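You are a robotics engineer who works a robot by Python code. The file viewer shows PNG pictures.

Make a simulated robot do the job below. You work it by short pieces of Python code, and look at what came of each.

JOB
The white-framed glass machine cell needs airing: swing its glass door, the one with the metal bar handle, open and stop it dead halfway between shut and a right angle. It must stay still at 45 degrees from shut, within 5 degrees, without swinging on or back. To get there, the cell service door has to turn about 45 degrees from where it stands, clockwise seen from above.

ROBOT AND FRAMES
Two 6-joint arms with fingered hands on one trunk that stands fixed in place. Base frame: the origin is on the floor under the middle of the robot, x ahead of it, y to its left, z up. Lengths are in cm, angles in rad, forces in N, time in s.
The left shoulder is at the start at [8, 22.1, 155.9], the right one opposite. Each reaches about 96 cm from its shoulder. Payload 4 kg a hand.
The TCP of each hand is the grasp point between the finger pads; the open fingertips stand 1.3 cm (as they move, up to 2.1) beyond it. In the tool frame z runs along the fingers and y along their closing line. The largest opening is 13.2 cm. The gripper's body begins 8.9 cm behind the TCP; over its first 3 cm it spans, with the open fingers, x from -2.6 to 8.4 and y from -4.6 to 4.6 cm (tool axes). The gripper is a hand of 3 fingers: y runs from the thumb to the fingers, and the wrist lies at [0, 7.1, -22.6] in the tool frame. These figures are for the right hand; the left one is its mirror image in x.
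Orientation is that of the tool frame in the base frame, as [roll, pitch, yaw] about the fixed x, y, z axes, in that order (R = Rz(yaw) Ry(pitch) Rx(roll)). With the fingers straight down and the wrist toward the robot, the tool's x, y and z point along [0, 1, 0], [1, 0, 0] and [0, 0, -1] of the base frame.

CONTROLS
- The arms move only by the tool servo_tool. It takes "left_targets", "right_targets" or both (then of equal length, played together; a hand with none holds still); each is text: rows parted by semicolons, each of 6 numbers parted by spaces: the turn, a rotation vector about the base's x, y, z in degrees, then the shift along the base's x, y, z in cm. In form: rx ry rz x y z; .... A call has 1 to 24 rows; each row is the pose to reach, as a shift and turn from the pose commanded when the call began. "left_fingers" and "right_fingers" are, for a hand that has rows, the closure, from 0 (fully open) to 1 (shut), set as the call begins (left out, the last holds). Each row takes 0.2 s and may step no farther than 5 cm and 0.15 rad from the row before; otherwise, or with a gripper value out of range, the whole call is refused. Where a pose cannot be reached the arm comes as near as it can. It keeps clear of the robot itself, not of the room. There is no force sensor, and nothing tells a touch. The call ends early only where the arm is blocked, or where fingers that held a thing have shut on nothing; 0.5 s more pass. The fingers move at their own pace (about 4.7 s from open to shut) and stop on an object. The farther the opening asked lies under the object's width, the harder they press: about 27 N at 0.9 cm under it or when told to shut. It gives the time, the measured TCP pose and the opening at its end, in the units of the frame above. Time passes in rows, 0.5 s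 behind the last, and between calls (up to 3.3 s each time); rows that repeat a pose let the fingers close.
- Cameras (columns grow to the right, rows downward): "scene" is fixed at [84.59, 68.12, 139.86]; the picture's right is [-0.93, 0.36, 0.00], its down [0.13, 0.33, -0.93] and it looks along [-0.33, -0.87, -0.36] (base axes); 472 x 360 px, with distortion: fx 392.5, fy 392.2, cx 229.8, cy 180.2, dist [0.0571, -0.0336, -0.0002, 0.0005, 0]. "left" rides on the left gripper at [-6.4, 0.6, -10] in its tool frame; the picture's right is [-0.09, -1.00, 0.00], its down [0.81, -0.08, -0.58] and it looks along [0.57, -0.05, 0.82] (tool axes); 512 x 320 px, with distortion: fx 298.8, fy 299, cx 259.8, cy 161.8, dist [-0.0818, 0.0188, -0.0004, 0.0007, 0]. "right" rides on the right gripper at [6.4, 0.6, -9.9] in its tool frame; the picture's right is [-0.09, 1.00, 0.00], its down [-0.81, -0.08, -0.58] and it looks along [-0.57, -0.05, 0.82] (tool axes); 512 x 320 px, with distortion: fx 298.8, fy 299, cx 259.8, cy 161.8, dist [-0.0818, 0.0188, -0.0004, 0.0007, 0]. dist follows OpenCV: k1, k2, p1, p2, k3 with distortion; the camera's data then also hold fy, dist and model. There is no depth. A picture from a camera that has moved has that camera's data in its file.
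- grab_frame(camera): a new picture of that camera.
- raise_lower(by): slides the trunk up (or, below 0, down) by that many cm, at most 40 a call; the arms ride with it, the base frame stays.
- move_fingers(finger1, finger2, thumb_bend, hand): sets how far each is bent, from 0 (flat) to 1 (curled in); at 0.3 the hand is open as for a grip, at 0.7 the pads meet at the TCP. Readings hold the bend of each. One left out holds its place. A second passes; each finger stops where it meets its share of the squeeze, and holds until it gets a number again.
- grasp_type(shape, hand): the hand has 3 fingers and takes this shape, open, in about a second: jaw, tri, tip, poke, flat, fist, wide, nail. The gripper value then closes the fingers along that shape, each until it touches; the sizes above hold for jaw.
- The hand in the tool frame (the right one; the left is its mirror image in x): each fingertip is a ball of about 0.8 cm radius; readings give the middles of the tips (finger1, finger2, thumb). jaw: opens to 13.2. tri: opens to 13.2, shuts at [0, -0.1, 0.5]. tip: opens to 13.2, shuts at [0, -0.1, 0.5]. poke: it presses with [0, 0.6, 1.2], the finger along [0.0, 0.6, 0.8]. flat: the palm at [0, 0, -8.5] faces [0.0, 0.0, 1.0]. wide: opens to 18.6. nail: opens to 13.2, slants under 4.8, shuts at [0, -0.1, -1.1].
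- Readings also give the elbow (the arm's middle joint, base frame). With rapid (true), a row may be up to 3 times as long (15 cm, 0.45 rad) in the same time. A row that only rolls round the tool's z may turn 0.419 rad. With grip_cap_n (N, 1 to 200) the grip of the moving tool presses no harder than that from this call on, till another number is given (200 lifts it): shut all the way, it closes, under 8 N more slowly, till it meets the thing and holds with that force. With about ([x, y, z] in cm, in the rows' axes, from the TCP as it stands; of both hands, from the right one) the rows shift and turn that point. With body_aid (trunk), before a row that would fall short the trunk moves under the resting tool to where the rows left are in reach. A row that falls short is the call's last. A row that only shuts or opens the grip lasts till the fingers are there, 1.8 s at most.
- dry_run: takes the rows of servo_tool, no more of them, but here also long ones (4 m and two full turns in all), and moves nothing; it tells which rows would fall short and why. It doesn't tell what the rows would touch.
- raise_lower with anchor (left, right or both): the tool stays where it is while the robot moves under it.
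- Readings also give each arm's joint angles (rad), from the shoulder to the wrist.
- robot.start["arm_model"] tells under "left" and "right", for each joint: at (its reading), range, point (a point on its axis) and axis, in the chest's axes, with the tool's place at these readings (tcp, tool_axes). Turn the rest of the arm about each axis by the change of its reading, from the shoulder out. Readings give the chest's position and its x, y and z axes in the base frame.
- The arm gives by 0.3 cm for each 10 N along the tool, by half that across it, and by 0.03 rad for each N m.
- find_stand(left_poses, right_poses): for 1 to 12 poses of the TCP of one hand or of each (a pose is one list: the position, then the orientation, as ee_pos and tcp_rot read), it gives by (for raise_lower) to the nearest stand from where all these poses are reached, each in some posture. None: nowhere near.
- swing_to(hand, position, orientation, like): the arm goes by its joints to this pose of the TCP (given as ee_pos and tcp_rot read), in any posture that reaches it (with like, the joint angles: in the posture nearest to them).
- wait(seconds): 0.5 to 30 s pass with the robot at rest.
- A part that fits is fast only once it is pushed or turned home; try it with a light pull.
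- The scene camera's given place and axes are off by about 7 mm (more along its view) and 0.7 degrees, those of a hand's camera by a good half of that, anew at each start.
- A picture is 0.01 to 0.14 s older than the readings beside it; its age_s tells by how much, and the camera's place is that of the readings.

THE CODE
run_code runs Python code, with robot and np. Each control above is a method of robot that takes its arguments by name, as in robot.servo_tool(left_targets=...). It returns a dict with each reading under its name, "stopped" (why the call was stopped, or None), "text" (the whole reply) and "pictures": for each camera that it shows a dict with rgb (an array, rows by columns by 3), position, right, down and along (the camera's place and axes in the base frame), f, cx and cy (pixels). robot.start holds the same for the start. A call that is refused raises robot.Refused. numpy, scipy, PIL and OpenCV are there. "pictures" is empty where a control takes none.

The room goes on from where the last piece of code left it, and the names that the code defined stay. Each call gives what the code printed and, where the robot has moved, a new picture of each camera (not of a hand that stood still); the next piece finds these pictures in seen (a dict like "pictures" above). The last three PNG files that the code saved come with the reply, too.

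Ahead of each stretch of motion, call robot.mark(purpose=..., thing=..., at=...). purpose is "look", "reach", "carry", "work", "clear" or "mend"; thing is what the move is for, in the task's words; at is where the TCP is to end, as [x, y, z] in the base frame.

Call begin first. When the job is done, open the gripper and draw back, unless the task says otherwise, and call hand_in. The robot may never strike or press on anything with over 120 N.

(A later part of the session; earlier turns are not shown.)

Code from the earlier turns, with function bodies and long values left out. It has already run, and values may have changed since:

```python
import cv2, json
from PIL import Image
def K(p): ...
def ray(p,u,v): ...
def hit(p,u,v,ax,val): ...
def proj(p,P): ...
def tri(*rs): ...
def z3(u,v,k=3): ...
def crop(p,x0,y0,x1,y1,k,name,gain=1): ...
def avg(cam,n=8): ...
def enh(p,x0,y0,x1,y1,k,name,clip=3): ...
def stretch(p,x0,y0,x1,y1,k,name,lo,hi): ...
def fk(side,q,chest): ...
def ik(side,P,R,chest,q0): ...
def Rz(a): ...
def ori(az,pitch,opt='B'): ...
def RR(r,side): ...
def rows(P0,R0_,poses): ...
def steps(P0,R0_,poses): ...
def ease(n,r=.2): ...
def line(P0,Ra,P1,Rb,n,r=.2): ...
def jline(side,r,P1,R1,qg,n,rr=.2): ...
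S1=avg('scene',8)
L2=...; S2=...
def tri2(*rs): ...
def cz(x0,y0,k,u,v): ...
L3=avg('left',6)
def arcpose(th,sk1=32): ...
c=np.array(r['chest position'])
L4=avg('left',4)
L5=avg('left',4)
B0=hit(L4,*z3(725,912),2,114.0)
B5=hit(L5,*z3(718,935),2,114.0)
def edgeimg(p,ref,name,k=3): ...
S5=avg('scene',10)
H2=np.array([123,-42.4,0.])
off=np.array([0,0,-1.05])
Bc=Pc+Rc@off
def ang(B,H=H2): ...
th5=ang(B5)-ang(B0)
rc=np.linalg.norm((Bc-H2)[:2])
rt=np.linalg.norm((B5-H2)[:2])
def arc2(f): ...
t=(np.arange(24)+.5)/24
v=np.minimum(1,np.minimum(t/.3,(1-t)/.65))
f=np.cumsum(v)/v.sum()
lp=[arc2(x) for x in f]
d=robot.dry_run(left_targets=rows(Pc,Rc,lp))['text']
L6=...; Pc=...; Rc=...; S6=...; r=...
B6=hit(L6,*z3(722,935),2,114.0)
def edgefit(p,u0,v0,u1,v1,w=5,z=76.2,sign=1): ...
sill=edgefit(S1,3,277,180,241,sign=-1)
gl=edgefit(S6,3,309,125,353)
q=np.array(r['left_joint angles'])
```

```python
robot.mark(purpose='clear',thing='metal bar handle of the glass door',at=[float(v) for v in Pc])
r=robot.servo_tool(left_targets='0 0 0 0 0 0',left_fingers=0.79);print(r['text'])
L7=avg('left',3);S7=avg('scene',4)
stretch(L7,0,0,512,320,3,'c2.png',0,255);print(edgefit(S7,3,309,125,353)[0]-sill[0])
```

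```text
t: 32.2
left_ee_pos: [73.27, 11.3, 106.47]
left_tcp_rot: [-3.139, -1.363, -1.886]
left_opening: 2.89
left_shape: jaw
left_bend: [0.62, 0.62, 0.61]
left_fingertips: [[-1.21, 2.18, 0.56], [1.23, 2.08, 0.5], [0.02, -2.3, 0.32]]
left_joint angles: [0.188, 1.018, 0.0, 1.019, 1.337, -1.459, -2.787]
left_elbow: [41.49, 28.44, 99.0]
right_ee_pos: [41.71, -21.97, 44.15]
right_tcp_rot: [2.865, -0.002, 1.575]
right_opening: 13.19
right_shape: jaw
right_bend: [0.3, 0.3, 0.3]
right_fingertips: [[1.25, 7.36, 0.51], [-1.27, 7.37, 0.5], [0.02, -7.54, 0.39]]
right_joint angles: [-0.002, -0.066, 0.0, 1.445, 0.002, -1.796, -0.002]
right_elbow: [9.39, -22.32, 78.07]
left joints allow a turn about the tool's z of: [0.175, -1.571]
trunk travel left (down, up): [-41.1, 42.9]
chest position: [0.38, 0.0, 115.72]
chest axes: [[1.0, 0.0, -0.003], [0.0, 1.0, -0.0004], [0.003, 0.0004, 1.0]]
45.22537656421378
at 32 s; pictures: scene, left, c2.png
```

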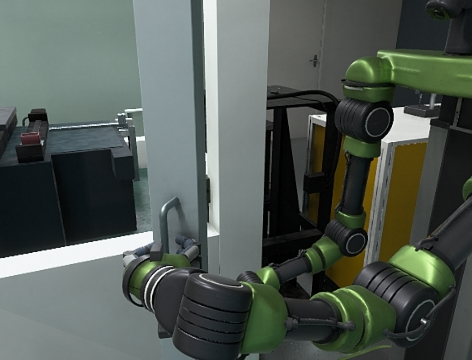

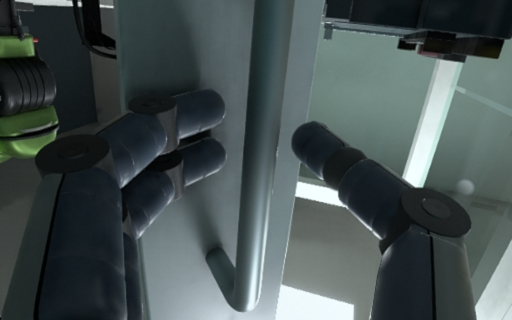

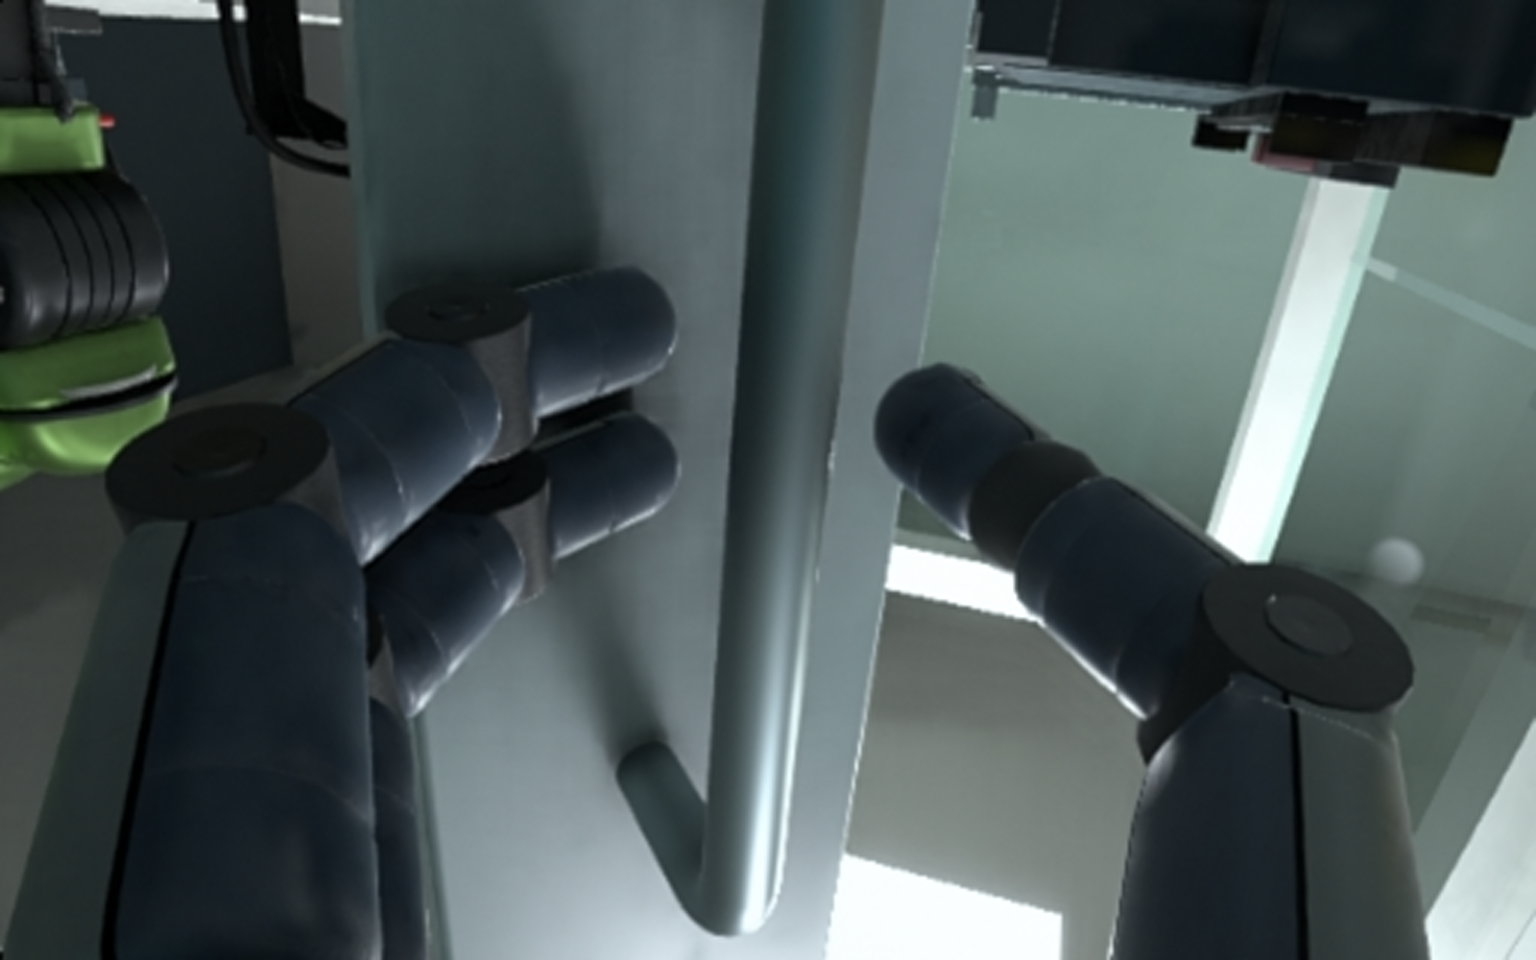

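```python
b=-Rc[:,2].copy();b[2]=0;b/=np.linalg.norm(b)
ctrl=[np.zeros(3),8*b,np.array([0,14,0.]),np.array([-9,19,0.])]
bez=lambda t:(1-t)**3*ctrl[0]+3*t*(1-t)**2*ctrl[1]+3*t*t*(1-t)*ctrl[2]+t**3*ctrl[3]
lp=[(Pc+bez(t),Rz(8*t*t)@Rc) for t in ease(18,.12)]
print([p-Pc for p,_ in lp[:5]])
d=robot.dry_run(left_targets=rows(Pc,Rc,lp))['text'];print(d)
if d.startswith('every'):
    robot.mark(purpose='clear',thing='metal bar handle of the glass door',at=[float(v) for v in lp[-1][0]])
    r=robot.servo_tool(left_targets=rows(Pc,Rc,lp),left_fingers=0.0);print(r['text'])
    S8=avg('scene',6);L8=avg('left',3);print(edgefit(S8,3,309,125,353)[0]-sill[0])
    stretch(S8,0,0,472,360,3,'c1.png',0,230)
```

```text
[array([0.11, 0.33, 0.  ]), array([0.38, 1.32, 0.  ]), array([0.68, 2.72, 0.  ]), array([0.86, 4.09, 0.  ]), array([0.91, 5.43, 0.  ])]
every row is in reach
left fingertips at the last pose, as now bent (base frame): [[62.0, 30.4, 105.1], [62.0, 29.9, 107.4], [66.4, 29.4, 106.3]]
t: 36.8
left_ee_pos: [64.25, 30.3, 106.24]
left_tcp_rot: [-3.129, -1.36, -1.763]
left_opening: 13.19
left_shape: jaw
left_bend: [0.3, 0.3, 0.28]
left_fingertips: [[-1.21, 7.38, 0.51], [1.13, 7.38, 0.44], [-0.03, -7.49, 0.37]]
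left_joint angles: [0.531, 0.874, 0.0, 1.306, 1.443, -1.662, -2.679]
left_elbow: [35.07, 38.34, 94.44]
right_ee_pos: [41.7, -21.95, 44.17]
right_tcp_rot: [2.865, -0.002, 1.575]
right_opening: 13.19
right_shape: jaw
right_bend: [0.3, 0.3, 0.3]
right_fingertips: [[1.25, 7.36, 0.51], [-1.27, 7.37, 0.5], [0.02, -7.54, 0.39]]
right_joint angles: [-0.002, -0.066, 0.0, 1.443, 0.002, -1.796, -0.002]
right_elbow: [9.39, -22.32, 78.07]
left joints allow a turn about the tool's z of: [0.349, -0.698]
trunk travel left (down, up): [-41.1, 42.9]
chest position: [0.25, 0.14, 115.85]
chest axes: [[1.0, 0.0, -0.0025], [0.0, 1.0, -0.0008], [0.0025, 0.0008, 1.0]]
44.37873457590263
at 37 s; pictures: scene, left, c1.png
```

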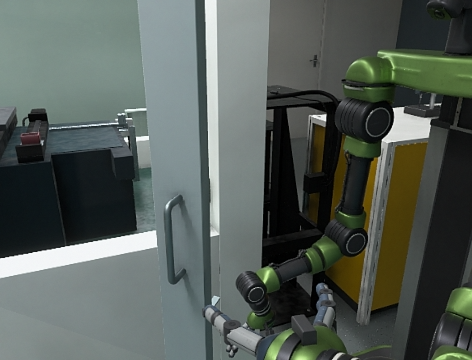

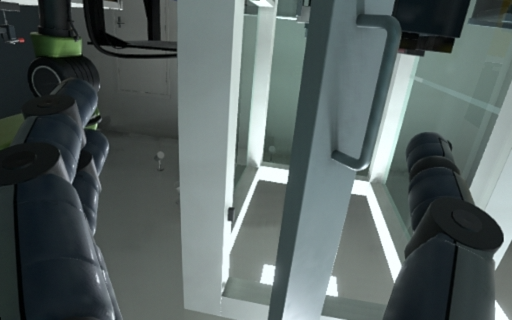

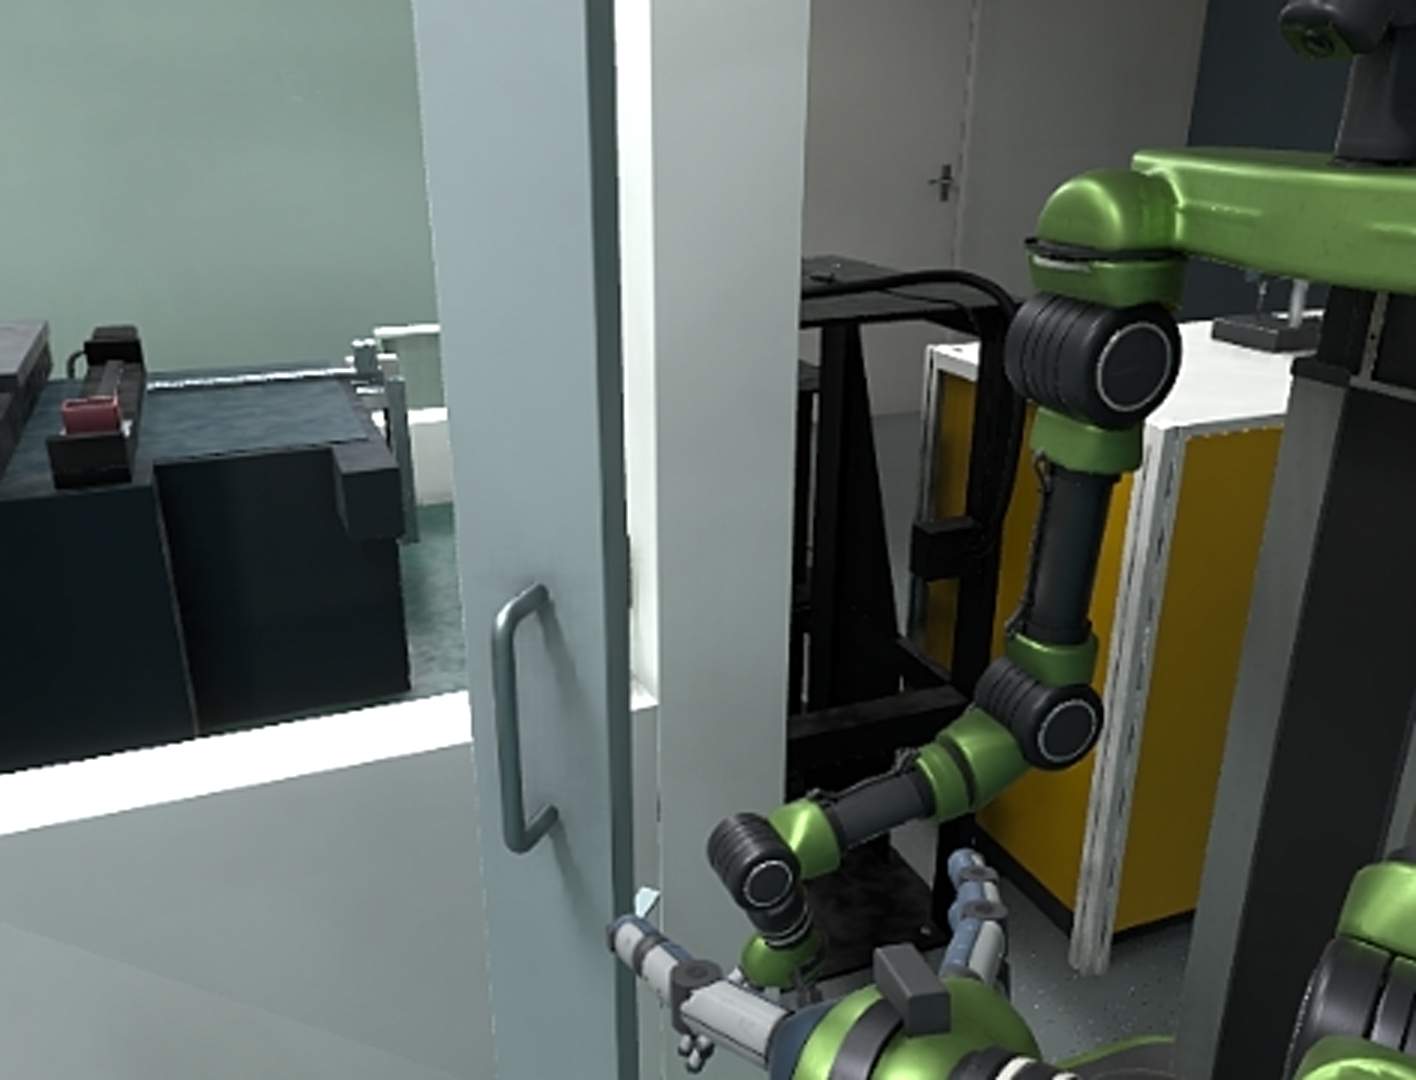

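```python
def stile(p):
    g=p['rgb'].mean(2)[20:90,185:202];a=-np.gradient(g,axis=1);a=np.clip(a-2,0,None)
    return float(((a*np.arange(185,202)).sum(1)/a.sum(1)).mean())
print(stile(S6),stile(S7),stile(r['pictures']['scene']),stile(S8))
r=robot.wait(seconds=3);S9=avg('scene',6)
print(r['t'],stile(S9),edgefit(S9,3,307,125,350)[0]-sill[0])
```

```text
Traceback (most recent call last):
  File "code23", line 5, in <module>
    print(stile(S6),stile(S7),stile(r['pictures']['scene']),stile(S8))
                                    ~~~~~~~~~~~~~^^^^^^^^^
KeyError: 'scene'
at 37 s; pictures: none, as the robot has not moved
```

```python
print(stile(S6),stile(S7),stile(S8))
r=robot.wait(seconds=3);S9=avg('scene',6)
print(r['t'],stile(S9),edgefit(S9,3,307,125,350)[0]-sill[0])
```

```text
192.69590992716576 192.28114950278007 196.28554354940374
39.8 196.2847650709499 44.37882375358543
at 40 s; pictures: scene
```

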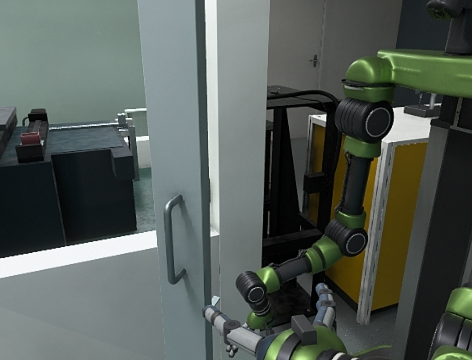

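Request:
hand_in()

```text
Handed in.
```

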